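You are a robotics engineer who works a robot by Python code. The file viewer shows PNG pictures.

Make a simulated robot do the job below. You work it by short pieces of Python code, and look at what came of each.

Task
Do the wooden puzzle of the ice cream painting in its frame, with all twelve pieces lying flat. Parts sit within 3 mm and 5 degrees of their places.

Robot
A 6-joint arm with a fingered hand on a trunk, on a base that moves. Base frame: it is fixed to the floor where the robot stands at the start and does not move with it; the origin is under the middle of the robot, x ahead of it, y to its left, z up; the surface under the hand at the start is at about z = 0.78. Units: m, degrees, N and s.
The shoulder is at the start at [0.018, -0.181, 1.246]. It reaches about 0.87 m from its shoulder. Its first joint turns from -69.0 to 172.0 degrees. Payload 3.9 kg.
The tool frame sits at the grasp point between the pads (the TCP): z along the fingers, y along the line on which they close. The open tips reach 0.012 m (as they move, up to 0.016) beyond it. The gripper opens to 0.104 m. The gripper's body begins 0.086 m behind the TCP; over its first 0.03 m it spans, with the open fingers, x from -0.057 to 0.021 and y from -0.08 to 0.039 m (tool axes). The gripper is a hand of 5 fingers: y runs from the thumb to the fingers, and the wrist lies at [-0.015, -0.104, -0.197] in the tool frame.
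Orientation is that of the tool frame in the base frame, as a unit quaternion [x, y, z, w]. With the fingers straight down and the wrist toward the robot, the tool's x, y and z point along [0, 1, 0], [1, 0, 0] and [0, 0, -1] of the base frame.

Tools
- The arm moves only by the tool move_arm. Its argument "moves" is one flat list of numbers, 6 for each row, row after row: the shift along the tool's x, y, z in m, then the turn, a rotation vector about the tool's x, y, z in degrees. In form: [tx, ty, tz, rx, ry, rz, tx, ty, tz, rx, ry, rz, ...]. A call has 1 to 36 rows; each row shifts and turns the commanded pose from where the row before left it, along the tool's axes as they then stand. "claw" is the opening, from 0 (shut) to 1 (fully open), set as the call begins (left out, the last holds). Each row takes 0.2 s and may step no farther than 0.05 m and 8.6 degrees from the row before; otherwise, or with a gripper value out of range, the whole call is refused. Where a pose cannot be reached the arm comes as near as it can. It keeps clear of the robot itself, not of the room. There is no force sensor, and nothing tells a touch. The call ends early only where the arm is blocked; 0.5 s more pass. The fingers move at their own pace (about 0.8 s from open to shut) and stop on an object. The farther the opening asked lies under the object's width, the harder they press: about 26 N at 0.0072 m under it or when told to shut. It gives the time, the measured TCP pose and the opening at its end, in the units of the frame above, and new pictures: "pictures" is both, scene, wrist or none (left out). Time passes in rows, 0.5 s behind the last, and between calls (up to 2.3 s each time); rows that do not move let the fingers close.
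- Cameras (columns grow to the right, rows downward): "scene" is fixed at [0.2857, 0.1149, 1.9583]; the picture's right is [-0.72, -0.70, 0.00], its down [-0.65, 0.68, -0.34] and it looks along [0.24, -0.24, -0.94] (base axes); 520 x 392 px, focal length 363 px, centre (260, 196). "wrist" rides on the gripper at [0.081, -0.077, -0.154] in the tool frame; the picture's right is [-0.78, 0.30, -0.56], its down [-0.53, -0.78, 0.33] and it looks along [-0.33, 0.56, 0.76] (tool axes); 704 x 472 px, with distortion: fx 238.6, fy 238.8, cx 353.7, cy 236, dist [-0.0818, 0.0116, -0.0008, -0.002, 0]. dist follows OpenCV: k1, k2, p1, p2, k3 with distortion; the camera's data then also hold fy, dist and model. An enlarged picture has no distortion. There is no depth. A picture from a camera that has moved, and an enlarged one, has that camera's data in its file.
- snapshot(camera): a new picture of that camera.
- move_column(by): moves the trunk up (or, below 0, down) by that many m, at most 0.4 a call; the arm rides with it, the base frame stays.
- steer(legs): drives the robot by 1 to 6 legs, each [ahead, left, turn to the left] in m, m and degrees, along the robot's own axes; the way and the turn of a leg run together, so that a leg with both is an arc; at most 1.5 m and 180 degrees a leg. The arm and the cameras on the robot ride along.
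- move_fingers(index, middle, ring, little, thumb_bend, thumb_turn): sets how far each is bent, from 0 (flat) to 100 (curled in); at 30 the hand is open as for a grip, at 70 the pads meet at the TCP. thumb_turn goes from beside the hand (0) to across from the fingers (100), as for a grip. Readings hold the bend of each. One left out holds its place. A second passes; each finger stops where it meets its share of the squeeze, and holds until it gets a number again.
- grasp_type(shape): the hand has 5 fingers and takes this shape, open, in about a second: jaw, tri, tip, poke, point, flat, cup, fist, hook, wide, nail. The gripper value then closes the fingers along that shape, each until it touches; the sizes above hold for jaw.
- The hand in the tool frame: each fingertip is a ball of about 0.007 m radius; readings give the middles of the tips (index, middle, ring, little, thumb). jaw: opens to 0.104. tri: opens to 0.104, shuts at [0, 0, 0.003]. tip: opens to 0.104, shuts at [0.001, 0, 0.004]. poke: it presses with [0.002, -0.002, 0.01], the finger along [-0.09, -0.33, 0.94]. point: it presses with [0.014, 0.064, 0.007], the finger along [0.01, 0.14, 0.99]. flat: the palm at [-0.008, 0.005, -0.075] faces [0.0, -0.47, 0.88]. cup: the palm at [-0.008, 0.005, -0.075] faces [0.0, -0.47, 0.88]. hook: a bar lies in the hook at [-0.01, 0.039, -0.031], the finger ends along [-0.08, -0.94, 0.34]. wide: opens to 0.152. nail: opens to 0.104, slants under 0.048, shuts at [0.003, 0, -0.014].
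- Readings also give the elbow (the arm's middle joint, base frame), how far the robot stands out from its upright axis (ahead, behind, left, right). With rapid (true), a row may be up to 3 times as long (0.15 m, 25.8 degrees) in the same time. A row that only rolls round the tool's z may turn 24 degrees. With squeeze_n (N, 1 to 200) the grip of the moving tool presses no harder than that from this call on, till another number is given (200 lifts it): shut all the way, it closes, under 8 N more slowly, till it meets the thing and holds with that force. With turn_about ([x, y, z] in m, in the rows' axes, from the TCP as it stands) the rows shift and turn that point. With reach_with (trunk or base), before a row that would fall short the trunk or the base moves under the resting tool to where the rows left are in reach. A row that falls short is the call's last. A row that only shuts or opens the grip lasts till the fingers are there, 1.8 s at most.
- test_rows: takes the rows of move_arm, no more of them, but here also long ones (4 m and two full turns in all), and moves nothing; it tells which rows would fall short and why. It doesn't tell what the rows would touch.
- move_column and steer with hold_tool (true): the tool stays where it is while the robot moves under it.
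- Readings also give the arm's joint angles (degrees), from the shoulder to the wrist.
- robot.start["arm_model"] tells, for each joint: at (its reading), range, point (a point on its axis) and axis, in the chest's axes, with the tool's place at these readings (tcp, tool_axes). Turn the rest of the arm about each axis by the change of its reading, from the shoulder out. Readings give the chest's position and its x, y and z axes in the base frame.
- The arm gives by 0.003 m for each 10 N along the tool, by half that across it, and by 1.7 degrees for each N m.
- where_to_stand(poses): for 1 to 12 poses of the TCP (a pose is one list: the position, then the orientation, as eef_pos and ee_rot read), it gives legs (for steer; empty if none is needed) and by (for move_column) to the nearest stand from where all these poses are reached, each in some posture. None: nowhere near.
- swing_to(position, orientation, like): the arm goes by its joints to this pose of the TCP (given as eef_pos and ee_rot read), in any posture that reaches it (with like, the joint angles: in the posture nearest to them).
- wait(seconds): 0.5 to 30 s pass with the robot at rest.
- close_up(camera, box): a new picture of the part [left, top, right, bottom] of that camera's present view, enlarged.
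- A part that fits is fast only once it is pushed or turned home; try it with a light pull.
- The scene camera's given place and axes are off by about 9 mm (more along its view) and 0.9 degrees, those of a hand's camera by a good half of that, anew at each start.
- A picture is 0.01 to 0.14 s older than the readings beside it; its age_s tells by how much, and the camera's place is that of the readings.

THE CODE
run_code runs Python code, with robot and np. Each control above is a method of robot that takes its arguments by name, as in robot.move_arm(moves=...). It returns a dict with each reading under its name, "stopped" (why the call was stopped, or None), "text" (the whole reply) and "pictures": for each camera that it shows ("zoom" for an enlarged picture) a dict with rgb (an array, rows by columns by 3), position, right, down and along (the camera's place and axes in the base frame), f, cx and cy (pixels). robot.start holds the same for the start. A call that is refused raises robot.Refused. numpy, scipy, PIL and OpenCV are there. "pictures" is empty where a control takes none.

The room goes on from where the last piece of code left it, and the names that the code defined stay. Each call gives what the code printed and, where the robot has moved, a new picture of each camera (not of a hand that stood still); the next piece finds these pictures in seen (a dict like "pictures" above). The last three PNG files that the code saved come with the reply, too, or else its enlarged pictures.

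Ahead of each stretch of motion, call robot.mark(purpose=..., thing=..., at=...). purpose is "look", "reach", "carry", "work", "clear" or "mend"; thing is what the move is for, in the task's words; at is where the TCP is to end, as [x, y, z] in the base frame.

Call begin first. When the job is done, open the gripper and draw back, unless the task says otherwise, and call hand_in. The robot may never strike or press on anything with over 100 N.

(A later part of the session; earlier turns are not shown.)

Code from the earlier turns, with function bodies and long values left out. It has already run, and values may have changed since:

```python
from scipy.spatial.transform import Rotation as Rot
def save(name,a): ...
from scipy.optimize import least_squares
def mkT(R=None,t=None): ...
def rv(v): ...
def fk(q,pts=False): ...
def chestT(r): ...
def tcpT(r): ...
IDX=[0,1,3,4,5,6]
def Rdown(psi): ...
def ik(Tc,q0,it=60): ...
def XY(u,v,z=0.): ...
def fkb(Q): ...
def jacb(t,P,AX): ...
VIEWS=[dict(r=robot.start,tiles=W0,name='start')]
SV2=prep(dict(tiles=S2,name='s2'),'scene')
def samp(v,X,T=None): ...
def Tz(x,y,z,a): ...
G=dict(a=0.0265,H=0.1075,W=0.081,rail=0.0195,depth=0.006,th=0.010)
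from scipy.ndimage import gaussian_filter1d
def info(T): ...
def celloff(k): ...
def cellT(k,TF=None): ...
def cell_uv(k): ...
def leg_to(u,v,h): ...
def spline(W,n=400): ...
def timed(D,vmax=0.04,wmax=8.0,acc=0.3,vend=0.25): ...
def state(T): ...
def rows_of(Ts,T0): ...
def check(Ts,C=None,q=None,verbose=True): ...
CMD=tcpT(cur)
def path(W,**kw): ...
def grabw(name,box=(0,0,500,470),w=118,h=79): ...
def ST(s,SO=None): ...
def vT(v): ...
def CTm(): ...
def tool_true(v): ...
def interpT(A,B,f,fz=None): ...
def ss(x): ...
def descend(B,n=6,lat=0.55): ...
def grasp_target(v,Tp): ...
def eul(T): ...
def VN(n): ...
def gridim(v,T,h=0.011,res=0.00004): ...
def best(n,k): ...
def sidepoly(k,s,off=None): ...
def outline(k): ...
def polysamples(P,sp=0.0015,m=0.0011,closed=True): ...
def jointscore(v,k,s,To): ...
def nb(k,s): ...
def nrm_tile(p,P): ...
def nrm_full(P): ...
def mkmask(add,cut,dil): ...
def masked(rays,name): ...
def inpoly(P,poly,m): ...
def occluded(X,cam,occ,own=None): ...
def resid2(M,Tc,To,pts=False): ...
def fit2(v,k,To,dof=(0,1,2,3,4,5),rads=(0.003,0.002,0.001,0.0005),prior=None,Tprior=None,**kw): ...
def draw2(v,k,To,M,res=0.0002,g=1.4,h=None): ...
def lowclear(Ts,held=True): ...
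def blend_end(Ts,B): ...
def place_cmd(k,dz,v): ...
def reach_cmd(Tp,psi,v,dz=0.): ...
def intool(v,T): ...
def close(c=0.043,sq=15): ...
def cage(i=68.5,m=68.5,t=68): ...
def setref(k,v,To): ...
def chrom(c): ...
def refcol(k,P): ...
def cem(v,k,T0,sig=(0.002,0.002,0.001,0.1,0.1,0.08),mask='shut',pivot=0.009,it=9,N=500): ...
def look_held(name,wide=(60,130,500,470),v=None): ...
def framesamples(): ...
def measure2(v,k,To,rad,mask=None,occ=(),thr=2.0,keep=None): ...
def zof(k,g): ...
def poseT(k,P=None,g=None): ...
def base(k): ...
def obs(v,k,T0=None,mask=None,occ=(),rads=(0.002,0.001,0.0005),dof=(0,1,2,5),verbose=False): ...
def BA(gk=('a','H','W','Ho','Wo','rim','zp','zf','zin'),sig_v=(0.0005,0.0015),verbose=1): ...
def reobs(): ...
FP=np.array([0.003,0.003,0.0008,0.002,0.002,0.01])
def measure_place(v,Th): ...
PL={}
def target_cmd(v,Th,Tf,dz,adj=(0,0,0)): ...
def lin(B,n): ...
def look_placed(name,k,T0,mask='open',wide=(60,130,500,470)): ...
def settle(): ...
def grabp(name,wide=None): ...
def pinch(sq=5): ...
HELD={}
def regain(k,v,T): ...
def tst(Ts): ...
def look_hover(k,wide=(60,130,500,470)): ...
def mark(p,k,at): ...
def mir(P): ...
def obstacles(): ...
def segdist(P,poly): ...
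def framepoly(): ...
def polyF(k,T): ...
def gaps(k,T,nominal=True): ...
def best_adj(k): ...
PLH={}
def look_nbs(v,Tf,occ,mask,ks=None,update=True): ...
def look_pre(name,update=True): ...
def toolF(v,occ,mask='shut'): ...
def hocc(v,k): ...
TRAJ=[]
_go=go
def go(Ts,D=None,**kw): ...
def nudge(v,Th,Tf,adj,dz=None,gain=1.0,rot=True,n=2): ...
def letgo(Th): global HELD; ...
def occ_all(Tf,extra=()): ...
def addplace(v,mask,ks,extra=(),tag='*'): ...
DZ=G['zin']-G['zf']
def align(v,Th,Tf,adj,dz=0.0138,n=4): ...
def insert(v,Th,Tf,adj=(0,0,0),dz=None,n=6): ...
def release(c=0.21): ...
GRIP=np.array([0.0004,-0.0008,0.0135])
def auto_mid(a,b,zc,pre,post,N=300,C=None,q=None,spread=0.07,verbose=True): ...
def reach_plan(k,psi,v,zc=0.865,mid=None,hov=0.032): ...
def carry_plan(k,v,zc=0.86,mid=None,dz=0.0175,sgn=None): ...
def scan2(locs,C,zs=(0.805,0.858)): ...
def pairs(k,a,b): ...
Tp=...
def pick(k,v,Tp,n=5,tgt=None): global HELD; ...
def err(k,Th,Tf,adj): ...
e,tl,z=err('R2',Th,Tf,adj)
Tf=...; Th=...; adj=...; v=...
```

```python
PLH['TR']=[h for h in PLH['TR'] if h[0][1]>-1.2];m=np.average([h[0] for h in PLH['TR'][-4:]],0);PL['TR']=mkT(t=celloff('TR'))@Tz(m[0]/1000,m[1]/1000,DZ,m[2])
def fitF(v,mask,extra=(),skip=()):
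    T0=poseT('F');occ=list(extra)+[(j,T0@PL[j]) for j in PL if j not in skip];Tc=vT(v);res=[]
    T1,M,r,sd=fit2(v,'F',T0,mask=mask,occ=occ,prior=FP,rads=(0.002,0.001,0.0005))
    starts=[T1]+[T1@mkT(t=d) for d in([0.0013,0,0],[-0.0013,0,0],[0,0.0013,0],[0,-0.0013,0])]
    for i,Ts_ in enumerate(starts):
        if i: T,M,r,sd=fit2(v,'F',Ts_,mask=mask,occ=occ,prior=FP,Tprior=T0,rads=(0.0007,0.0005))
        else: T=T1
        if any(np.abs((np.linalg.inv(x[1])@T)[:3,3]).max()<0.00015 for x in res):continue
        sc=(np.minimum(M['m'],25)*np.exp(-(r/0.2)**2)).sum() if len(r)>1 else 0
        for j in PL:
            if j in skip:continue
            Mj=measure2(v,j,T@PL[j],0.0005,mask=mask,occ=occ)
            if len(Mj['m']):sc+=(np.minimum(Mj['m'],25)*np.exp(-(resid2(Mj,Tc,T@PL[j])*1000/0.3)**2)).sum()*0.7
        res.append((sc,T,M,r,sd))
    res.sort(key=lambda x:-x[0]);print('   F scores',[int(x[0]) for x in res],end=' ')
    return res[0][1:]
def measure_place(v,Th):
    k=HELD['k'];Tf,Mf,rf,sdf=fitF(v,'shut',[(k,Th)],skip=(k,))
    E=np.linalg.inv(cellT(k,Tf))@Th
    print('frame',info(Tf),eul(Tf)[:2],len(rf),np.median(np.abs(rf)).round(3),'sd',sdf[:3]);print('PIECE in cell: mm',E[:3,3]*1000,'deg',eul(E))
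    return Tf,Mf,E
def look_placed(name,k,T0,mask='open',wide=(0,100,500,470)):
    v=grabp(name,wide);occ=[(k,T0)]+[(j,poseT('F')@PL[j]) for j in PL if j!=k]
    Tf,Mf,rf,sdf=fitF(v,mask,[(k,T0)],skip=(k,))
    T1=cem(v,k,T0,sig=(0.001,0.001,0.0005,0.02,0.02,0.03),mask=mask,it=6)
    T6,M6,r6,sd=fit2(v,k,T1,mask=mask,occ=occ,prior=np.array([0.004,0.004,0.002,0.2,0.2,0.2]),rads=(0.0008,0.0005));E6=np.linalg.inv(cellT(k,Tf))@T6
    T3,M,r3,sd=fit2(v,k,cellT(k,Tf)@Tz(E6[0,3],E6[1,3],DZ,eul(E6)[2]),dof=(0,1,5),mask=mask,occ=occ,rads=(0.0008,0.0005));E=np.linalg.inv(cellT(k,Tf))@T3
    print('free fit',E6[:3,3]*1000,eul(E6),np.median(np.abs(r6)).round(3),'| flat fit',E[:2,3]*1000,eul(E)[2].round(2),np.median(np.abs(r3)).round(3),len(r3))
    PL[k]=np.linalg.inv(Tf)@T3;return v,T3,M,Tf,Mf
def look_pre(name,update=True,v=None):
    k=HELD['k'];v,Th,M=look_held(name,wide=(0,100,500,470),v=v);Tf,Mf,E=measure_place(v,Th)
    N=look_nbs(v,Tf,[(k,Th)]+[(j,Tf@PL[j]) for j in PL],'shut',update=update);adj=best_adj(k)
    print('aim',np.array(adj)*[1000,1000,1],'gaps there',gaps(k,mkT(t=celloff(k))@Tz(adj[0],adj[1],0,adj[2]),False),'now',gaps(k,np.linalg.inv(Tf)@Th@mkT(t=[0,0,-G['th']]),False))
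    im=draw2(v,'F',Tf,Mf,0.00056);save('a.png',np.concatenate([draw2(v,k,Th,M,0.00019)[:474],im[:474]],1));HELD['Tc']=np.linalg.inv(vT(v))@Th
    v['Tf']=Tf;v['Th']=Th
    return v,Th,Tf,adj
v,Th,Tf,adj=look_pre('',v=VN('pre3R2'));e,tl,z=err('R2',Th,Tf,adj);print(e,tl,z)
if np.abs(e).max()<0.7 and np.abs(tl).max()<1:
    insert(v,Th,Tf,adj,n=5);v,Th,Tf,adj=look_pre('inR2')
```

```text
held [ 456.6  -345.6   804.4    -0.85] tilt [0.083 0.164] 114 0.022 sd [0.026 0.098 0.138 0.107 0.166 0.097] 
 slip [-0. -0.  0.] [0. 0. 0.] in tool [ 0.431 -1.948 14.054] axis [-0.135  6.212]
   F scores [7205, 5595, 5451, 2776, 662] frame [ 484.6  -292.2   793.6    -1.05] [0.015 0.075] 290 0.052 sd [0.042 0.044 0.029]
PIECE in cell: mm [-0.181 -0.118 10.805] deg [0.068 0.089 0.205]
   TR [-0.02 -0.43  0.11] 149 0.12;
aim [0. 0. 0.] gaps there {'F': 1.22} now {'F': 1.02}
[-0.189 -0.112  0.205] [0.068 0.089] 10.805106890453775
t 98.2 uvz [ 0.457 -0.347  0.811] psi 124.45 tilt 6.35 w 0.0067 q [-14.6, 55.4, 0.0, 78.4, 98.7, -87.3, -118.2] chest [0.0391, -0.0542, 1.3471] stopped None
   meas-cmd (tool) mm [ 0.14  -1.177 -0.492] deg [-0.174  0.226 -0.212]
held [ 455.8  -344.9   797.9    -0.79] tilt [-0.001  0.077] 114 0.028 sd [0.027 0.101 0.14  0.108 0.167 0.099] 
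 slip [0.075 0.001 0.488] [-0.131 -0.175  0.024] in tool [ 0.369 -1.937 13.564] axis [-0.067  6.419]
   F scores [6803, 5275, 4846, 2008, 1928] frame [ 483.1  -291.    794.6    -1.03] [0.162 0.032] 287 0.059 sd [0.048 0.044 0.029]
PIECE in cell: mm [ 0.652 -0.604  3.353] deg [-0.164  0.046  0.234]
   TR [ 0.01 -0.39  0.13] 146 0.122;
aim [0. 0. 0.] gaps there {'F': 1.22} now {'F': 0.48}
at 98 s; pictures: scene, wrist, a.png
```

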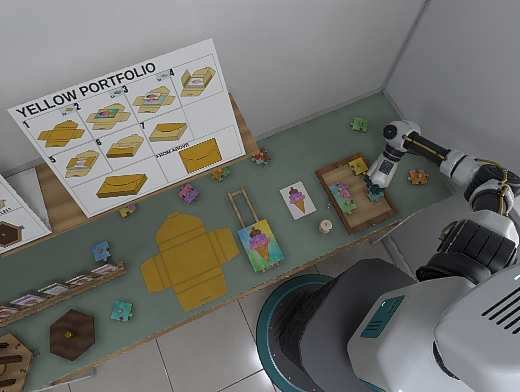

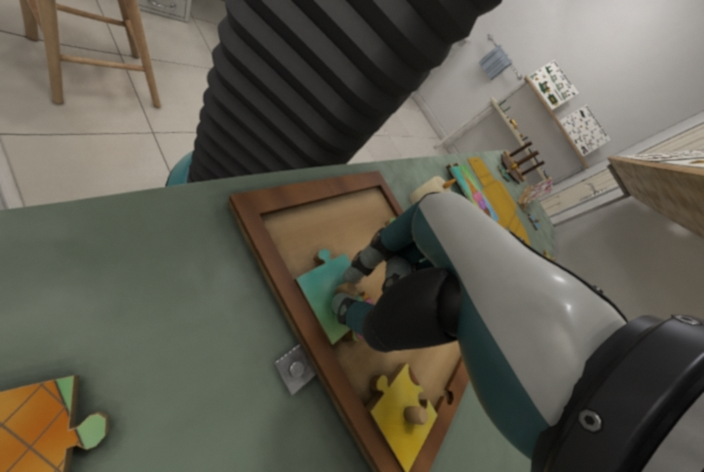

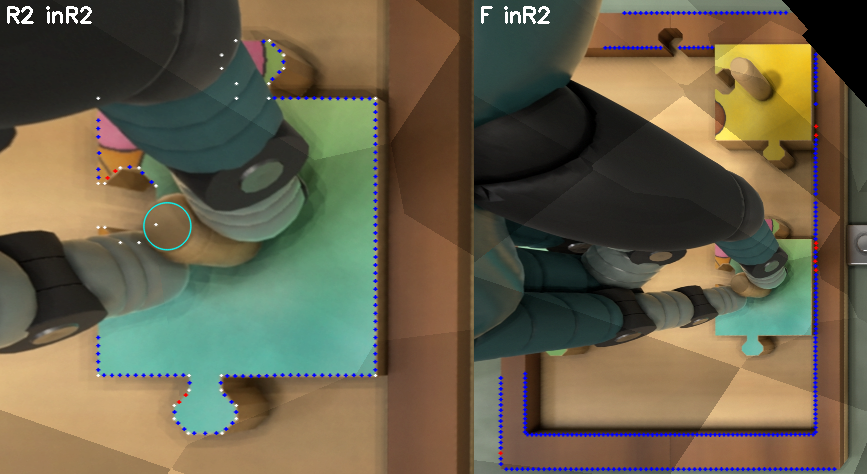

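```python
def finish(v,Th,Tf,adj,tol=0.45,tries=2,up=0.0003):
    k=HELD['k']
    for i in range(tries+1):
        e,tl,z=err(k,Th,Tf,adj);print('seat',e,tl,round(z,2))
        if z>DZ*1000+0.9 or np.abs(tl).max()>1.2: print('NOT SEATED');return v,Th,Tf,adj
        if (np.hypot(e[0],e[1])<tol and abs(e[2])<0.7) or i==tries:break
        nudge(v,Th,Tf,adj,dz=z/1000+(up if i==0 else 0));v,Th,Tf,adj=look_pre('in%d'%(i+2)+k)
    v=letgo(Th);return v,None,Tf,adj
v,Th,Tf,adj=finish(v,Th,Tf,adj)
if not HELD: Ts,D=reach_plan('BL',-68,v,zc=0.858);tst(Ts)
```

```text
seat [ 0.648 -0.619  0.234] [-0.164  0.046] 3.35
nudge [-0.652  0.604  0.3  ] -0.23449018906769956
t 98.8 uvz [ 0.456 -0.346  0.811] psi 124.45 tilt 6.35 w 0.0066 q [-14.9, 55.5, 0.0, 78.7, 98.8, -87.0, -118.1] chest [0.0392, -0.0543, 1.347] stopped None
   meas-cmd (tool) mm [ 1.115 -0.948  0.437] deg [-0.174  0.226 -0.212]
held [ 454.8  -345.3   796.6    -0.66] tilt [0.013 0.056] 114 0.029 sd [0.027 0.101 0.142 0.107 0.167 0.099] 
 slip [ 0.263  0.041 -0.074] [0.022 0.03  0.163] in tool [ 0.13  -2.063 13.625] axis [-0.079  6.384]
   F scores [6926, 5369, 4825, 2174, 2078] frame [ 482.6  -291.9   793.4    -1.09] [0.159 0.   ] 282 0.056 sd [0.048 0.045 0.029]
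PIECE in cell: mm [ 0.127 -0.136  3.321] deg [-0.146  0.057  0.427]
   TR [ 0.   -0.4   0.14] 145 0.119;
aim [0. 0. 0.] gaps there {'F': 1.22} now {'F': 0.87}
seat [ 0.122 -0.149  0.427] [-0.146  0.057] 3.32
t 100.2 uvz [ 0.455 -0.346  0.809] psi 124.23 tilt 6.34 w 0.022 q [-14.9, 55.4, 0.0, 78.7, 98.7, -87.0, -118.1] chest [0.0393, -0.0544, 1.347] stopped None
   F scores [6930, 5483, 5214, 4868, 2384] free fit [-0.135  0.306  3.218] [-0.101  0.134  0.64 ] 0.027 | flat fit [-0.132  0.254] 0.58 0.039 103
mid [[0.685, -0.336, 0.858, 0.306], [0.702, -0.433, 0.858, 0.679]] cost 2.87 margin 35.9 clear 0.024 sig 0.045 len 0.36
n 30 ik True margin 28.0 sig 0.048 maxstep 13.0 {'back': 0.024} qend [ 22.  34.   0.  46.  -5. -65.  83.]
end [  0.711  -0.447   0.837 -68.   ] max turn/row 7.9
every row is in reach
at 100 s; pictures: scene, wrist, a.png
```

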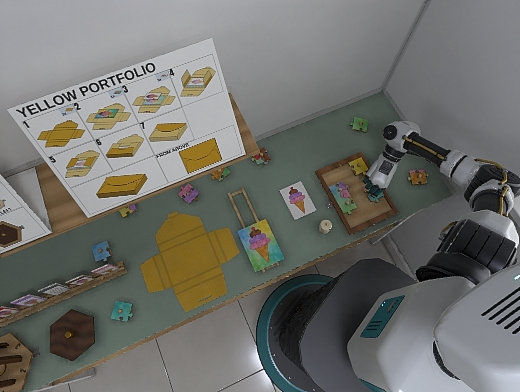

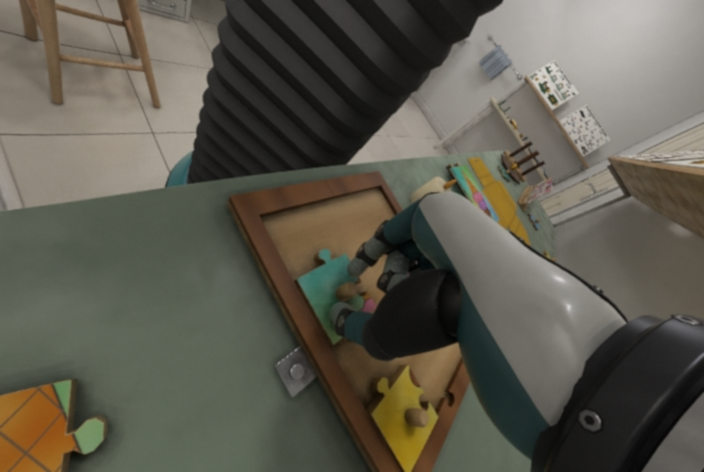

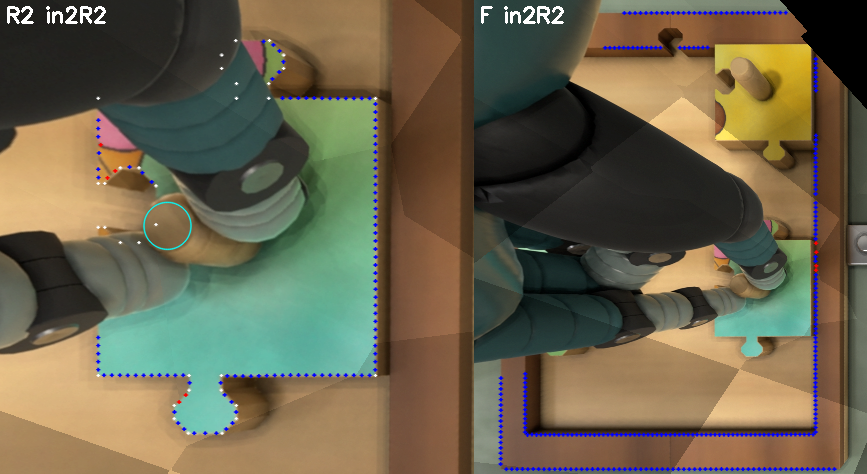

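```python
def uvline(v,u0,u1,vv,z=0.7827):
    us=np.arange(u0,u1,0.0005);P=np.array([[XY(u,vv+e,z) for u in us] for e in np.linspace(-0.01,0.01,9)]);c=samp(v,P)[0].mean(0);g=c[:,1]-(c[:,0]+c[:,2])/2
    return us[np.argmin(np.gradient(gaussian_filter1d(g,2)))]
print([(vv,round(uvline(SV2,0.77,0.85,vv),4)) for vv in(-0.1,-0.2,-0.36,-0.52)])
mark('reach','BL',poseT('BL')[:3,3]+[0,0,0.0135])
if uvline(SV2,0.77,0.85,-0.52)>0.797:
    go(Ts,D);v,Tp,M=look_hover('BL');save('a.png',draw2(v,'BL',Tp,M))
```

```text
[(-0.1, np.float64(0.8165)), (-0.2, np.float64(0.8145)), (-0.36, np.float64(0.8115)), (-0.52, np.float64(0.7995))]
t 107.2 uvz [ 0.711 -0.446  0.836] psi -68.08 tilt 0.00 w 0.022 q [20.4, 34.5, 0.0, 48.0, -5.2, -66.0, 83.2] chest [0.0403, -0.0542, 1.3461] stopped None
   meas-cmd (tool) mm [ 0.386 -1.383  1.264] deg [0.    0.    0.083]
piece [ 710.9  -446.1   791.2   139.69] map [ 710.9  -445.5   791.5   139.66] 124 0.022 in tool [ 0.486 -0.545 45.717]
at 107 s; pictures: scene, wrist, a.png
```

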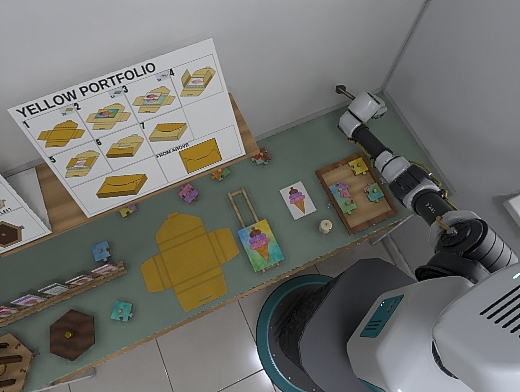

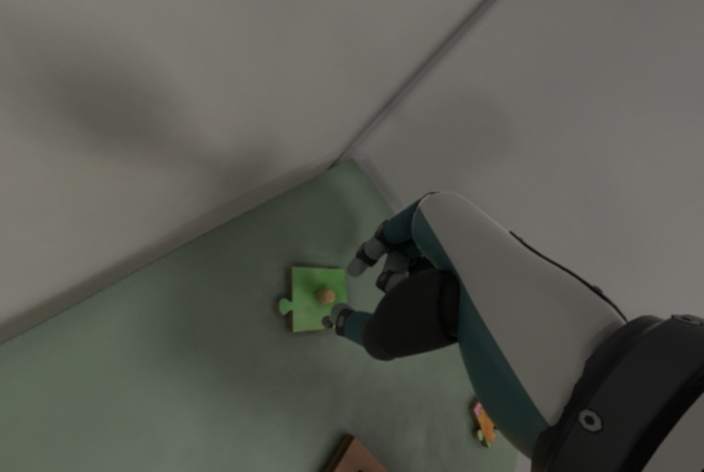

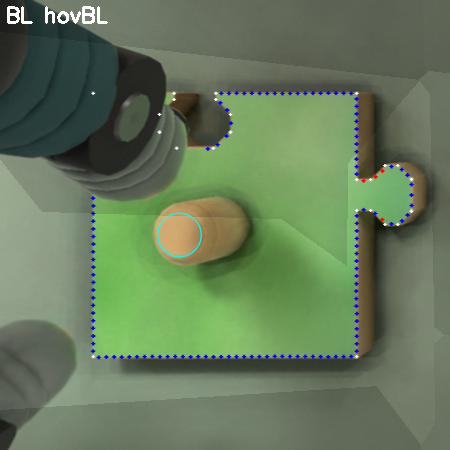

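```python
KP=np.array([0.0004,-0.0012,0.0037]);TILT=4.0
def Rg(psi,t=None,lean=0.): return Rdown(psi-21)@rv([-np.radians(TILT if t is None else t),0,0])@rv([0,np.radians(lean),0])
def grasp_T(Tp,psi,dz=0,**kw):
    R=Rg(psi,**kw);return mkT(R,Tp[:3,3]+[0,0,0.0095+dz]-R@KP)
def grasp_target(v,Tp,**kw):
    Tt=tool_true(v);return CMD@np.linalg.inv(Tt)@grasp_T(Tp,state(Tt)[3],**kw)
GRIP=KP+[0,0,0.0095]
v,Th,M=pick('BL',v,Tp)
if HELD:
    Ts,D=carry_plan('BL',v,zc=0.857,sgn=1);tst(Ts)
save('a.png',draw2(v,'BL',Th,M))
```

```text
t 108.7 uvz [ 0.71  -0.447  0.803] psi -68.09 tilt 3.79 w 0.022 q [23.1, 31.0, 0.0, 37.1, -14.4, -57.4, 88.8] chest [0.0403, -0.0541, 1.3461] stopped None
   meas-cmd (tool) mm [-0.79  -1.012  1.452] deg [0.15  0.067 0.08 ]
at: knob in tool [ 1.481 -0.784  3.601] 99 0.028
t 109.4 uvz [ 0.711 -0.449  0.804] psi -68.09 tilt 3.68 w 0.022 q [23.7, 31.0, 0.0, 36.3, -14.6, -57.0, 88.7] chest [0.0402, -0.0541, 1.3461] stopped None
   meas-cmd (tool) mm [-1.206  1.431  1.013] deg [0.264 0.068 0.081]
at: knob in tool [ 0.304 -1.982  3.627] 99 0.022
t 110.8 uvz [ 0.711 -0.449  0.804] psi -68.09 tilt 3.68 w 0.0079 q [23.7, 31.0, 0.0, 36.3, -14.6, -57.0, 88.8] chest [0.0403, -0.0541, 1.3461] stopped None
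[66.0, 96.0, 98.0, 99.0, 66.0, 100.0] [  1.4  11.1   3.7   0.1 -11.9   3.5]
held [ 710.7  -446.7   790.2   136.38] tilt [-0.112 -0.208] 98 0.013 sd [0.063 0.133 0.217 0.133 0.253 0.103] 
 slip [-1.466  0.759  0.205] [-0.132 -0.207 -3.208] in tool [ 0.287 -0.951 13.011] axis [0.131 4.04 ]
mid [[0.68, -0.389, 0.857, 0.487], [0.577, -0.256, 0.857, 0.653]] cost 4.00 margin 9.5 clear 0.024 sig 0.046 len 0.46
n 36 ik True margin 6.7 sig 0.047 maxstep 12.5 {'back': 0.024, 'candle': 0.033} qend [ -12.   39.    0.  103.   74. -108. -116.]
{'TR': np.float64(0.02), 'L1': np.float64(0.019), 'L2': np.float64(0.007)} end [  0.406  -0.236   0.827 154.556]
every row is in reach
at 111 s; pictures: scene, wrist, a.png
```

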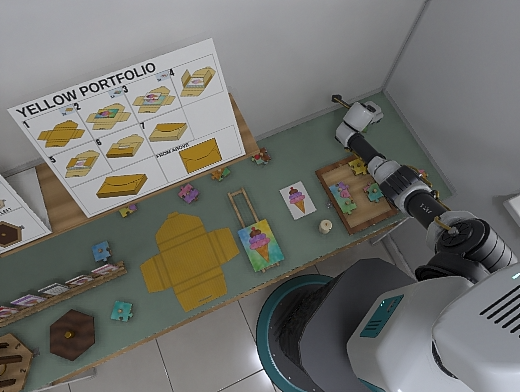

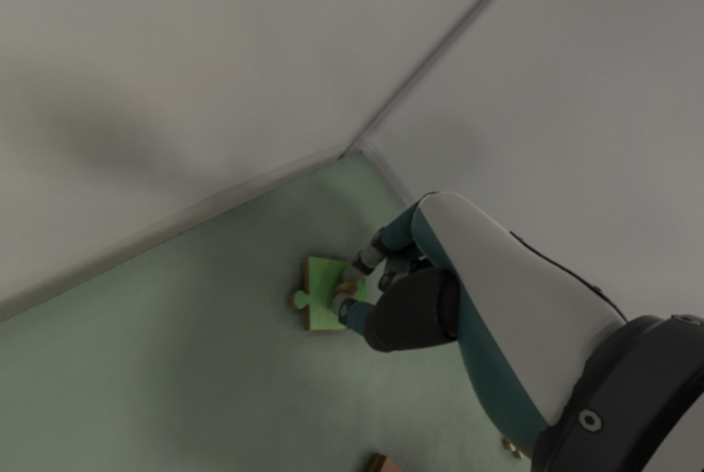

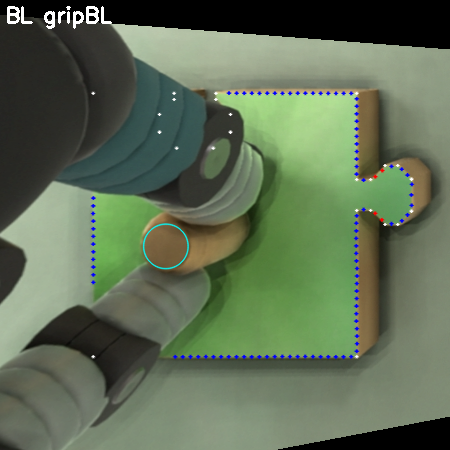

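```python
mark('carry','BL',Ts[-1][:3,3]-[0,0,0.014]);go(Ts,D)
v,Th,Tf,adj=look_pre('preBL');print(err('BL',Th,Tf,adj))
check([target_cmd(v,Th,Tf,0.0138,adj),target_cmd(v,Th,Tf,0.003,adj)]);
```

```text
t 119.1 uvz [ 0.404 -0.237  0.825] psi 154.32 tilt 4.11 w 0.008 q [-12.9, 38.7, 0.0, 103.4, 73.7, -108.1, -115.8] chest [0.0393, -0.054, 1.3478] stopped None
   meas-cmd (tool) mm [1.881 1.876 1.783] deg [-0.064 -0.053  0.233]
held [ 404.2  -236.7   812.7    -7.98] tilt [0.175 2.711] 98 0.019 sd [0.072 0.127 0.231 0.137 0.261 0.097] 
 slip [-0.497 -0.66   0.175] [ 0.113  2.595 -6.858] in tool [ 1.094 -0.761 12.851] axis [-0.547  1.536]
   F scores [9743, 5188, 4887, 4758, 3666] frame [ 483.9  -291.2   793.5    -1.13] [ 0.06  -0.062] 177 0.046 sd [0.06  0.074 0.057]
PIECE in cell: mm [-0.068 -0.826 19.167] deg [ 0.108  2.766 -6.856]
   L1 [-0.04  0.12  0.24] 97 0.017;   L2 [ 0.49 -0.13  0.25] 138 0.016;   R2 [-0.14  0.26  0.56] 158 0.045;
aim [ 0.267 -0.14  -0.233] gaps there {'F': 1.25, 'L2': 0.9} now {'F': -2.19, 'L2': -2.6}
(array([-0.587, -0.646, -6.623]), array([0.108, 2.766]), np.float64(19.167094294053165))
n 2 ik True margin 3.3 sig 0.071 maxstep 7.8 {'candle': 0.023} qend [ -11.   33.    0.  101.   64. -112. -125.]
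at 119 s; pictures: scene, wrist, a.png
```

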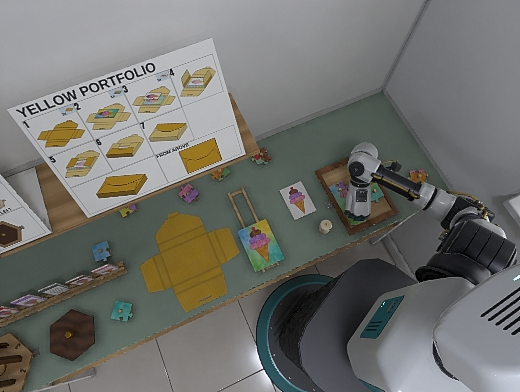

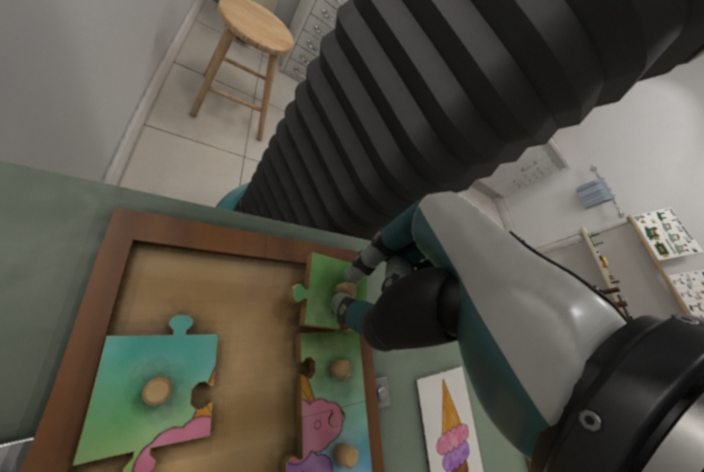

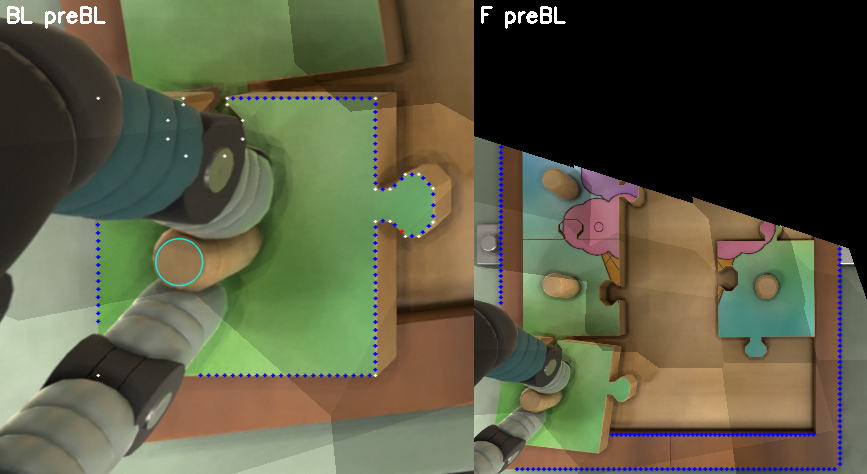

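```python
if tst([target_cmd(v,Th,Tf,0.0138,adj),target_cmd(v,Th,Tf,0.002,adj)]):
    align(v,Th,Tf,adj,dz=0.0138,n=5)
    v,Th,Tf,adj=look_pre('pre2BL');print(err('BL',Th,Tf,adj))
```

```text
every row is in reach
t 120.3 uvz [ 0.405 -0.236  0.819] psi 161.22 tilt 1.72 w 0.0078 q [-12.5, 35.1, 0.0, 104.6, 66.4, -111.8, -121.8] chest [0.0391, -0.0539, 1.3478] stopped None
   meas-cmd (tool) mm [0.554 1.04  1.801] deg [-0.237 -0.04   0.002]
held [ 405.  -235.8  808.7    1. ] tilt [ 0.144 -0.891] 99 0.019 sd [0.069 0.127 0.223 0.135 0.25  0.095] 
 slip [ 0.063  0.529 -0.103] [-0.008 -0.941  2.105] in tool [ 0.572 -0.664 12.961] axis [-0.237  2.424]
   F scores [10331, 5240, 5202, 4303, 3318] frame [ 484.4  -292.5   794.8    -1.09] [ 0.151 -0.08 ] 227 0.056 sd [0.046 0.053 0.054]
PIECE in cell: mm [ 0.236  1.442 13.874] deg [-0.004 -0.805  2.089]
   L1 [-0.19  0.23  0.31] 96 0.051;   L2 [ 0.39 -0.09  0.37] 133 0.058;   R2 [-0.12  0.4   0.61] 164 0.035;
aim [ 0.25  -0.143 -0.209] gaps there {'F': 1.27, 'L2': 0.91} now {'F': -1.17, 'L2': -1.58}
(array([0.061, 1.587, 2.298]), array([-0.004, -0.805]), np.float64(13.87427685269127))
at 120 s; pictures: scene, wrist, a.png
```

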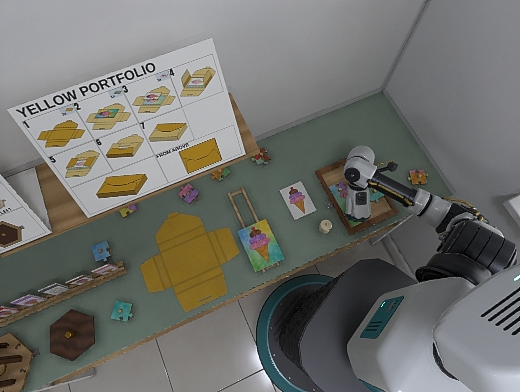

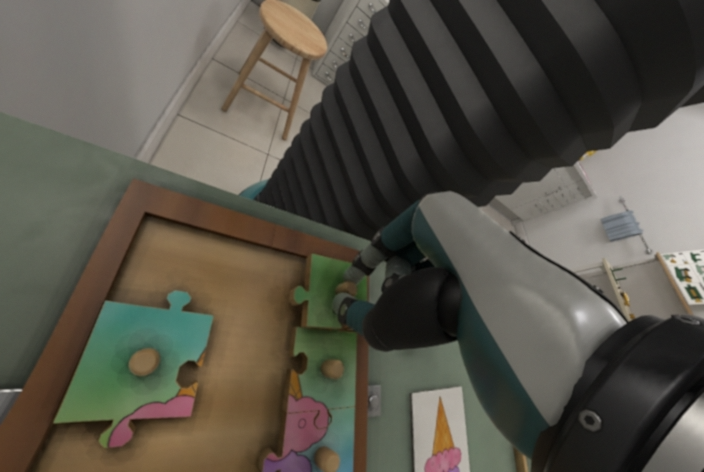

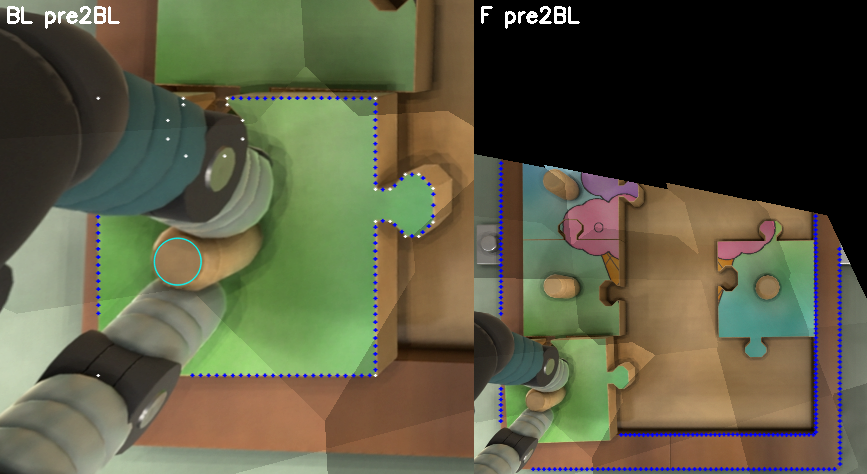

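```python
def place(v,Th,Tf,adj,dz=0.0136,tries=3,tol=(0.6,0.7,1.0)):
    k=HELD['k']
    for i in range(tries+1):
        e,tl,z=err(k,Th,Tf,adj);print('ERR',e,tl,round(z,2))
        if np.hypot(e[0],e[1])<tol[0] and abs(e[2])<tol[1] and np.abs(tl).max()<tol[2] and z<dz*1000+2.5:
            insert(v,Th,Tf,adj,n=5);return look_pre('in'+k)+(True,)
        if i==tries:break
        big=max(np.abs(tl).max(),abs(e[2]))
        if np.abs(tl).max()>0.6: align(v,Th,Tf,adj,dz=min(dz,z/1000),n=2+(big>2)+(big>5 or z>dz*1000+2.5))
        else: nudge(v,Th,Tf,adj,dz=min(dz,z/1000),n=2+(big>2)+(z>dz*1000+2.5))
        v,Th,Tf,adj=look_pre('pre%d'%(len(VIEWS))+k)
    return v,Th,Tf,adj,False
v,Th,Tf,adj,ok=place(v,Th,Tf,adj,tries=2)
if ok: print(err('BL',Th,Tf,adj))
```

```text
ERR [0.061 1.587 2.298] [-0.004 -0.805] 13.87
t 121.0 uvz [ 0.404 -0.238  0.821] psi 159.06 tilt 2.14 w 0.0077 q [-12.6, 36.1, 0.0, 104.0, 68.2, -110.5, -120.1] chest [0.039, -0.0541, 1.3478] stopped None
   meas-cmd (tool) mm [1.954 1.304 0.146] deg [ 0.014  0.018 -0.149]
held [ 404.5  -237.1   807.6    -1.13] tilt [-0.055 -0.338] 99 0.018 sd [0.069 0.127 0.222 0.135 0.249 0.095] 
 slip [-0.001 -0.001  0.004] [-0.021 -0.018  0.019] in tool [ 0.574 -0.663 12.957] axis [-0.251  2.448]
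   F scores [9910, 4893, 4819, 3421, 2846] frame [ 483.9 -291.5  794.3   -1. ] [ 0.047 -0.049] 180 0.048 sd [0.049 0.072 0.055]
PIECE in cell: mm [ 0.402 -0.753 13.334] deg [-0.102 -0.289 -0.132]
   L1 [-0.15  0.15  0.3 ] 97 0.021;   L2 [ 0.45 -0.16  0.35] 137 0.054;   R2 [-0.19  0.26  0.56] 164 0.044;
aim [ 0.247 -0.151 -0.214] gaps there {'F': 1.27, 'L2': 0.9} now {'F': 1.61, 'L2': 0.56}
ERR [ 0.181 -0.611  0.082] [-0.102 -0.289] 13.33
nudge [-0.155  0.602  0.   ] -0.08215074131589292
t 121.5 uvz [ 0.404 -0.238  0.821] psi 159.06 tilt 2.28 w 0.0077 q [-12.6, 36.1, 0.0, 103.9, 68.2, -110.5, -120.1] chest [0.0391, -0.0539, 1.3478] stopped None
   meas-cmd (tool) mm [2.392 1.02  0.133] deg [-0.138  0.076 -0.148]
held [ 404.5  -237.    807.5    -1.12] tilt [-0.048 -0.303] 99 0.017 sd [0.069 0.127 0.222 0.135 0.249 0.095] 
 slip [-0.002  0.004 -0.005] [-0.003  0.008 -0.001] in tool [ 0.571 -0.66  12.962] axis [-0.256  2.441]
   F scores [10054, 4974, 4855, 3376, 2785] frame [ 483.9  -291.5   794.3    -0.98] [ 0.042 -0.073] 181 0.049 sd [0.049 0.072 0.054]
PIECE in cell: mm [ 0.407 -0.586 13.357] deg [-0.09  -0.23  -0.141]
   L1 [-0.16  0.14  0.3 ] 97 0.021;   L2 [ 0.45 -0.17  0.36] 137 0.054;   R2 [-0.19  0.26  0.56] 164 0.044;
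aim [ 0.247 -0.157 -0.213] gaps there {'F': 1.28, 'L2': 0.9} now {'F': 1.6, 'L2': 0.73}
ERR [ 0.181 -0.438  0.071] [-0.09 -0.23] 13.36
t 122.8 uvz [ 0.404 -0.236  0.81 ] psi 159.06 tilt 2.28 w 0.0078 q [-11.8, 34.1, 0.0, 101.8, 65.8, -110.7, -121.9] chest [0.0391, -0.0539, 1.3478] stopped None
   meas-cmd (tool) mm [0.305 1.551 0.829] deg [-0.138  0.076 -0.148]
held [ 405.5  -235.8   797.8    -1.19] tilt [-0.077  0.189] 99 0.014 sd [0.067 0.126 0.22  0.134 0.25  0.095] 
 slip [ 0.013 -0.126  0.338] [-0.014  0.362  0.   ] in tool [ 0.684 -0.701 12.621] axis [-0.391  2.106]
   F scores [10162, 5196, 4662, 4642, 3465] frame [ 484.9  -291.9   794.5    -1.09] [ 0.106 -0.045] 208 0.051 sd [0.048 0.057 0.054]
PIECE in cell: mm [0.175 0.832 3.218] deg [-0.183  0.234 -0.099]
   L1 [-0.14  0.23  0.24] 89 0.056;   L2 [0.43 0.01 0.26] 128 0.059;   R2 [-0.1   0.41  0.62] 164 0.034;
aim [ 0.236 -0.144 -0.197] gaps there {'F': 1.28, 'L2': 0.91} now {'F': 0.37, 'L2': 0.06}
(array([-0.082,  0.959,  0.097]), array([-0.183,  0.234]), np.float64(3.218228140936641))
at 123 s; pictures: scene, wrist, a.png
```

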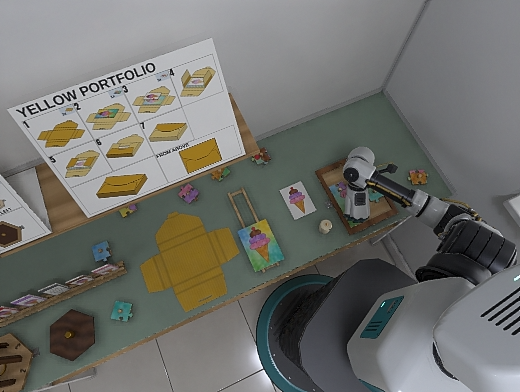

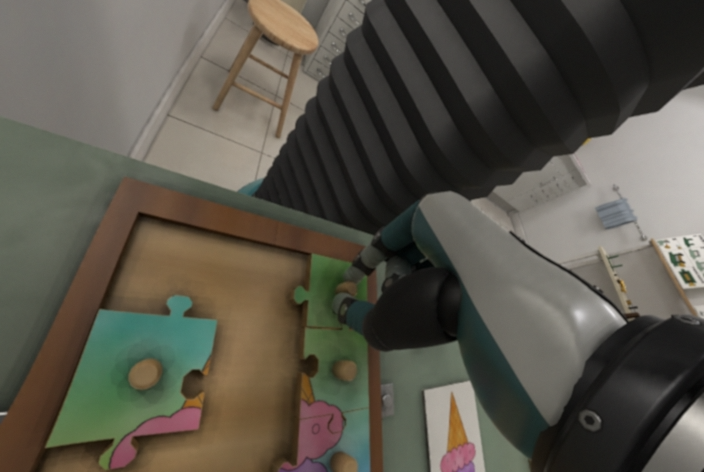

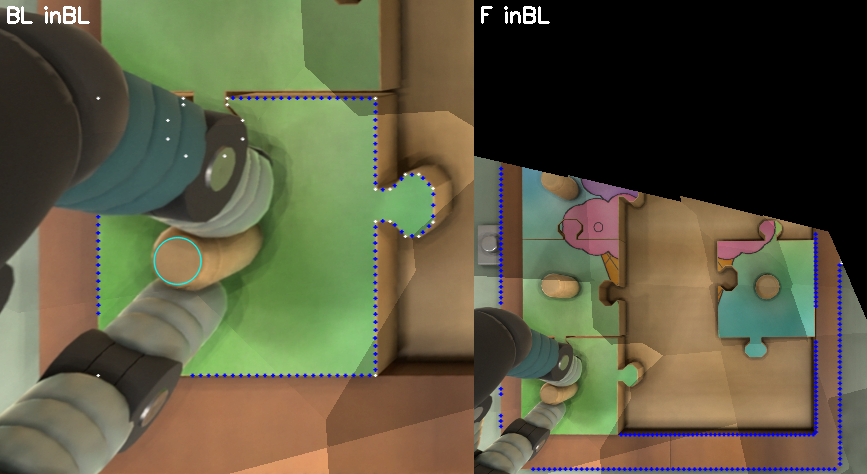

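```python
def cmdQ(tr):
    C=chestT(tr['r0']);Ci=np.linalg.inv(C);q=np.array(tr['r0']['joint angles']);P=[tr['c0']]
    for T in tr['Ts']: P+=[interpT(P[-1],T,0.5),T]
    Q=[]
    for T in P:q,_=ik(Ci@T,q);Q.append(q)
    # polish so that differences are exact
    return np.array(Q),C
def ikx(Tc,q):
    q=q.copy()
    for i in range(30):
        T,P,AX=fk(q,True);e=np.concatenate([Tc[:3,3]-T[:3,3],0.2*Rot.from_matrix(Tc[:3,:3]@T[:3,:3].T).as_rotvec()])
        if np.linalg.norm(e)<2e-7:break
        J=jacb(T[None,:3,3],P[None],AX[None])[0];dq=np.linalg.solve(J,e);q[IDX]+=np.degrees(dq*min(1,0.3/np.abs(dq).max()))
    return q
def cmdQ(c0,Ts,r0):
    C=chestT(r0);Ci=np.linalg.inv(C);q=np.array(r0['joint angles']);Q=[]
    for T in [c0]+list(Ts):q=ikx(Ci@T,q);Q.append(q)
    return np.array(Q),C
def play(Q,b,e):
    e=e.copy()
    for d in np.diff(Q[:,IDX],axis=0): e=np.clip(e-d,-b,b)
    return e
def Jw(q,C):
    R,t,P,AX=fkb(q[None]);J=jacb(t,P,AX)[0];return np.concatenate([C[:3,:3]@J[:3],C[:3,:3]@J[3:]/0.2])*np.pi/180
for tr in TRAJ:
    if 'Q' not in tr: tr['Q'],tr['C']=cmdQ(tr['c0'],tr['Ts'],tr['r0']);tr['J']=Jw(tr['Q'][-1],tr['C'])
def seen_tool(tr):
    vs=[x for x in VIEWS if x['r'] is tr['r']]
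    if not vs:return None
    x=vs[-1]
    if 'Tf' not in x and (x['name'].startswith('pre') or x['name'].startswith('in')):
        k=x['name'][-2:];x['Tf']=fitF(x,'shut',hocc(x,k),skip=[j for j in PL if list(PL).index(j)>=list(PL).index(k)] if k in PL else (k,))[0]
    return poseT('F')@np.linalg.inv(x['Tf'])@tool_true(x) if 'Tf' in x else None
def perr(A,B): return np.concatenate([A[:3,3]-B[:3,3],Rot.from_matrix(A[:3,:3]@B[:3,:3].T).as_rotvec()])
for tr in TRAJ:
    S=seen_tool(tr);tr['e']=None if S is None else perr(S,tr['Ts'][-1]);tr['er']=perr(tcpT(tr['r']),tr['Ts'][-1])
print()
SCL=np.array([1000]*3+[57.3]*3)
for tr in TRAJ:
    if tr['e'] is not None: print(tr['r']['time'],tr['e']*SCL,'joint err',np.linalg.solve(tr['J'],tr['e']),'last dq',(tr['Q'][-1]-tr['Q'][max(-4,-len(tr['Q']))])[IDX])
def sim(b):
    e=np.zeros(6);out=[]
    for tr in TRAJ:e=play(tr['Q'],b,e);out.append(tr['J']@e)
    return out,e
def fres(x):
    out,_=sim(np.abs(x[:6]));R=[];prev=None
    for tr,o in zip(TRAJ,out):
        R+=list((tr['er'][3:]-o[3:])*57.3/0.15)
        if tr['e'] is None:prev=None;continue
        d=(tr['e']-o)*SCL
        if prev is not None and len(tr['Ts'])<9:R+=list((d-prev)/[0.2,0.2,0.5,0.08,0.08,0.05])
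        prev=d
    return np.array(R)
print('no play',np.sqrt(np.mean(fres(np.zeros(6))**2)))
s=min([least_squares(fres,np.ones(6)*x0,loss='soft_l1') for x0 in(0.03,0.08,0.15)],key=lambda s:s.cost);print(np.abs(s.x),np.sqrt(np.mean(s.fun**2)))
save('a.png',np.zeros((8,8,3),np.uint8))
```

```text
F scores [5569, 5058, 4759, 1089, 1013]    F scores [6700, 3647, 3491, 2980, 2949]    F scores [7216, 4525, 4518, 4372, 3050]    F scores [7230, 4638, 4614, 3954, 2826]    F scores [6307, 4221, 4193, 3483, 2421]    F scores [7461, 5595, 5269, 2962]    F scores [7074, 5644, 5347, 2190, 1788] 
63.8 [-1.459  0.537  0.213  0.182  0.148  0.163] joint err [-0.239  0.065  0.346  0.296 -0.115 -0.233] last dq [-0.155 -0.065  0.134 -0.075  0.009  0.023]
77.8 [-0.397  1.026 -0.81   0.272 -0.043  0.133] joint err [ 0.068 -0.208 -0.173  0.132 -0.124 -0.36 ] last dq [ 2.944 -5.736 -4.012 -4.161 -4.13  -3.139]
78.8 [ 0.05   1.066 -0.147 -0.124  0.206  0.067] joint err [ 0.203 -0.322  0.107 -0.491 -0.407  0.368] last dq [ 0.076  0.336 -1.631  2.59   0.104 -4.63 ]
80.2 [ 0.347  1.639  0.16  -0.154  0.252  0.074] joint err [ 0.25  -0.375  0.207 -0.613 -0.478  0.533] last dq [ 0.739 -1.391 -1.263 -1.079 -0.737 -0.822]
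80.7 [ 0.634  1.631  0.115 -0.107  0.211  0.086] joint err [ 0.309 -0.398  0.134 -0.573 -0.5    0.447] last dq [-0.08   0.137 -0.061  0.159  0.079 -0.116]
94.7 [-0.261  1.175 -0.448  0.13   0.012 -0.25 ] joint err [-0.115 -0.046  0.082  0.134  0.211  0.153] last dq [ 5.5   -8.14  -3.863 -8.204 -6.233 -1.156]
95.9 [ 0.318  1.429 -0.105 -0.009 -0.005 -0.039] joint err [-0.045 -0.078  0.264 -0.11   0.105  0.264] last dq [ 2.324 -2.073 -1.963 -2.009 -3.554 -2.785]
96.9 [0.118 1.394 0.184 0.138 0.075 0.154] joint err [ 0.099 -0.126  0.116 -0.079 -0.217  0.09 ] last dq [ 4.407 -2.141 -6.609  2.248 -5.886 -3.269]
98.2 [0.467 0.631 0.128 0.094 0.235 0.16 ] joint err [ 0.427 -0.271 -0.197 -0.344 -0.568  0.114] last dq [ 0.972 -1.211 -1.256 -1.328 -0.625 -0.618]
98.8 [ 0.271  0.521 -0.132  0.082  0.22   0.19 ] joint err [ 0.419 -0.296 -0.228 -0.382 -0.567  0.047] last dq [-0.256  0.115  0.329  0.153  0.203  0.155]
119.1 [-0.943  0.589 -0.389  0.078  0.152 -0.115] joint err [-0.089 -0.04  -0.015  0.094  0.025  0.105] last dq [ 2.119 -5.657 -4.504 -6.641 -3.402 -5.359]
120.3 [-0.622  1.598 -0.21   0.127  0.279  0.101] joint err [ 0.152 -0.35  -0.084 -0.135 -0.434  0.013] last dq [ 0.106 -1.774  0.437 -3.692 -1.478 -3.039]
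121.0 [-0.757  1.016 -0.482 -0.05   0.059  0.158] joint err [-0.035 -0.285  0.101 -0.341 -0.209 -0.047] last dq [-0.087  1.058 -0.789  2.136  1.269  1.727]
121.5 [-0.763  0.541 -0.455 -0.017  0.101  0.15 ] joint err [-0.01  -0.207  0.006 -0.237 -0.204 -0.093] last dq [ 0.024 -0.106  0.049 -0.082 -0.06   0.053]
122.8 [-0.393  1.595 -0.497 -0.052  0.224  0.192] joint err [ 0.19  -0.508 -0.061 -0.512 -0.518 -0.035] last dq [ 0.478 -1.195 -1.565 -1.596  0.004 -1.363]
no play 1.5313243728704955
[0.    0.    0.02  0.003 0.003 0.028] 1.507722232979595
at 123 s; pictures: a.png
```

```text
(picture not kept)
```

```python
def go(Ts,D=None,**kw): return _go(Ts,D,**kw)
v,Th,Tf,adj=finish(v,Th,Tf,(0.0002,0.0,0),tries=1)
```

```text
seat [-0.047  0.815 -0.099] [-0.183  0.234] 3.22
nudge [ 0.025 -0.832  0.3  ] 0.09937514878963918
t 123.5 uvz [ 0.406 -0.238  0.81 ] psi 159.06 tilt 2.28 w 0.0077 q [-12.0, 34.4, 0.0, 101.8, 66.0, -110.6, -122.0] chest [0.0392, -0.054, 1.3478] stopped None
   meas-cmd (tool) mm [ 0.768 -0.201  0.76 ] deg [-0.138  0.076 -0.148]
held [ 406.1  -236.8   796.4    -0.96] tilt [-0.115  0.117] 99 0.014 sd [0.066 0.125 0.218 0.133 0.25  0.095] 
 slip [ 0.064  0.094 -0.004] [-0.034  0.026  0.187] in tool [ 0.573 -0.729 12.624] axis [-0.433  2.093]
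   F scores [10233, 5301, 4796, 3477, 2905] frame [ 485.3  -291.4   793.1    -1.02] [ 0.06  -0.086] 194 0.05 sd [0.05  0.067 0.054]
PIECE in cell: mm [ 0.422 -0.57   3.325] deg [-0.175  0.203  0.064]
   L1 [-0.13  0.18  0.23] 89 0.042;   L2 [ 0.46 -0.04  0.26] 127 0.049;   R2 [-0.17  0.33  0.58] 164 0.044;
aim [ 0.249 -0.127 -0.204] gaps there {'F': 1.25, 'L2': 0.92} now {'F': 1.58, 'L2': 0.78}
seat [ 0.154 -0.46   0.268] [-0.175  0.203] 3.32
t 124.9 uvz [ 0.406 -0.237  0.81 ] psi 159.06 tilt 2.28 w 0.0217 q [-12.0, 34.4, 0.0, 101.8, 66.0, -110.6, -122.0] chest [0.0392, -0.0539, 1.3478] stopped None
   F scores [7254, 4005, 3794, 3560, 3326] free fit [ 0.842 -0.327  3.514] [-0.249  0.149  2.443] 0.02 | flat fit [ 0.749 -0.217] 2.41 0.043 94
at 125 s; pictures: scene, wrist, a.png
```

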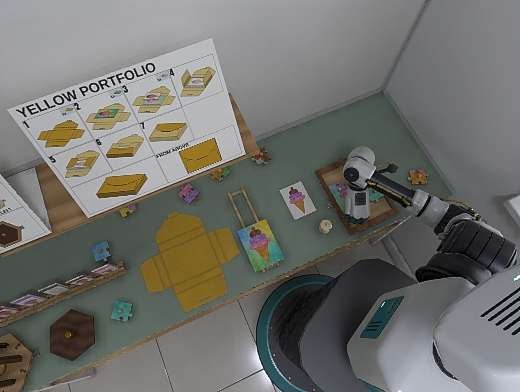

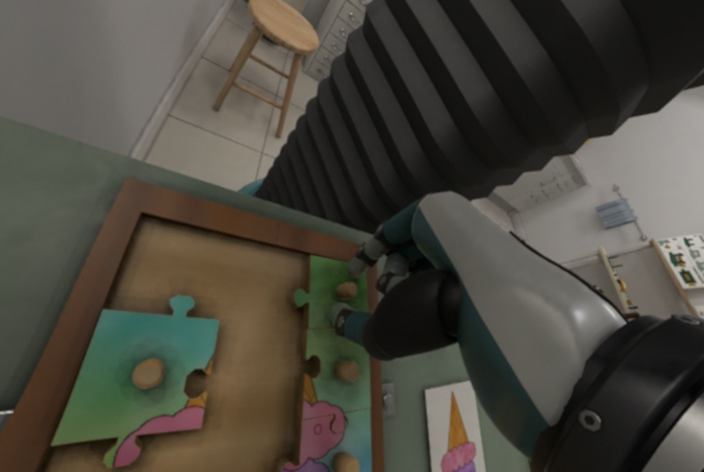

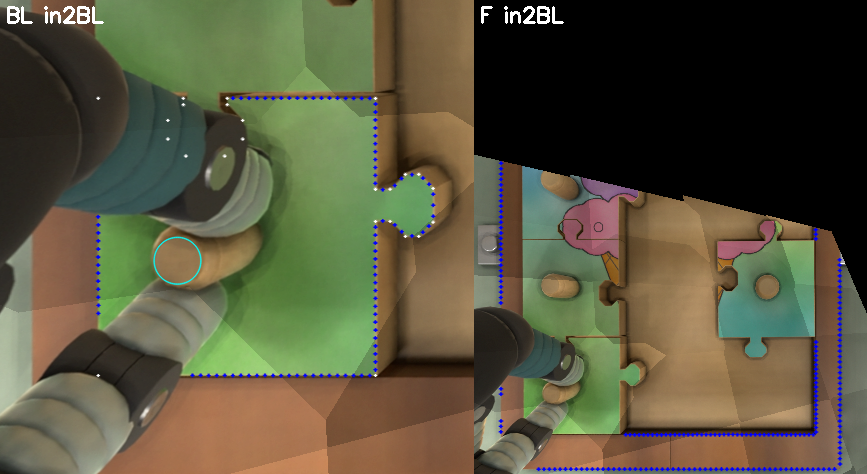

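```python
Tf=fitF(v,'open',[('BL',poseT('F')@PL['BL'])],skip=('BL',))[0]
for j in PLH: PLH[j]=PLH[j][-1:]
look_nbs(v,Tf,[(j,Tf@PL[j]) for j in PL],'open',ks=['L1','L2','R2'])
def regrip(k,v,Tf,sq=2):
    global HELD
    T=Tf@PL[k];X=np.linalg.inv(tool_true(v))@T;print('knob in tool',(X@[0,0,0.0095,1])[:3]*1000)
    mark('mend',k,CMD[:3,3]);pinch(sq);HELD=dict(k=k,Tc=np.linalg.inv(vT(v))@T);del PL[k]
    return look_pre('re%d'%len(VIEWS)+k)
v,Th,Tf,adj=regrip('BL',v,Tf)
```

```text
F scores [7253, 3811, 3561, 3285, 3022]    L1 [0.55 0.48 0.36] 89 0.038;   L2 [1.08 0.51 0.35] 113 0.034;   R2 [-0.18  0.33  0.58] 164 0.044;
knob in tool [ 0.26  -0.566  3.116]
t 126.0 uvz [ 0.406 -0.238  0.81 ] psi 159.06 tilt 2.28 w 0.0098 q [-12.0, 34.4, 0.0, 101.8, 66.0, -110.6, -122.0] chest [0.0392, -0.054, 1.3478] stopped None
[67.0, 95.0, 97.0, 98.0, 66.0, 100.0] [  1.1  10.1   4.    0.2 -13.4   3.5]
held [ 406.7  -236.7   797.2     0.59] tilt [-0.153 -0.231] 91 0.024 sd [0.07  0.133 0.226 0.137 0.257 0.102] 
 slip [ 0.338 -0.181  0.801] [-0.2   -0.151 -0.797] in tool [ 0.333 -1.284 11.793] axis [-0.348  2.431]
   F scores [8464, 4465, 4210, 3368, 2918] frame [ 485.2  -291.3   793.2    -1.02] [ 0.074 -0.085] 200 0.055 sd [0.049 0.067 0.054]
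PIECE in cell: mm [ 1.141 -0.511  4.035] deg [-0.225 -0.144  1.61 ]
   L1 [0.57 0.48 0.34] 89 0.041;   L2 [1.12 0.52 0.39] 127 0.045;   R2 [-0.15  0.34  0.58] 164 0.039;
aim [ 0.483  0.17  -0.274] gaps there {'F': 0.93, 'L2': 0.81} now {'F': 1.04, 'L2': 0.24}
at 126 s; pictures: scene, wrist, a.png
```

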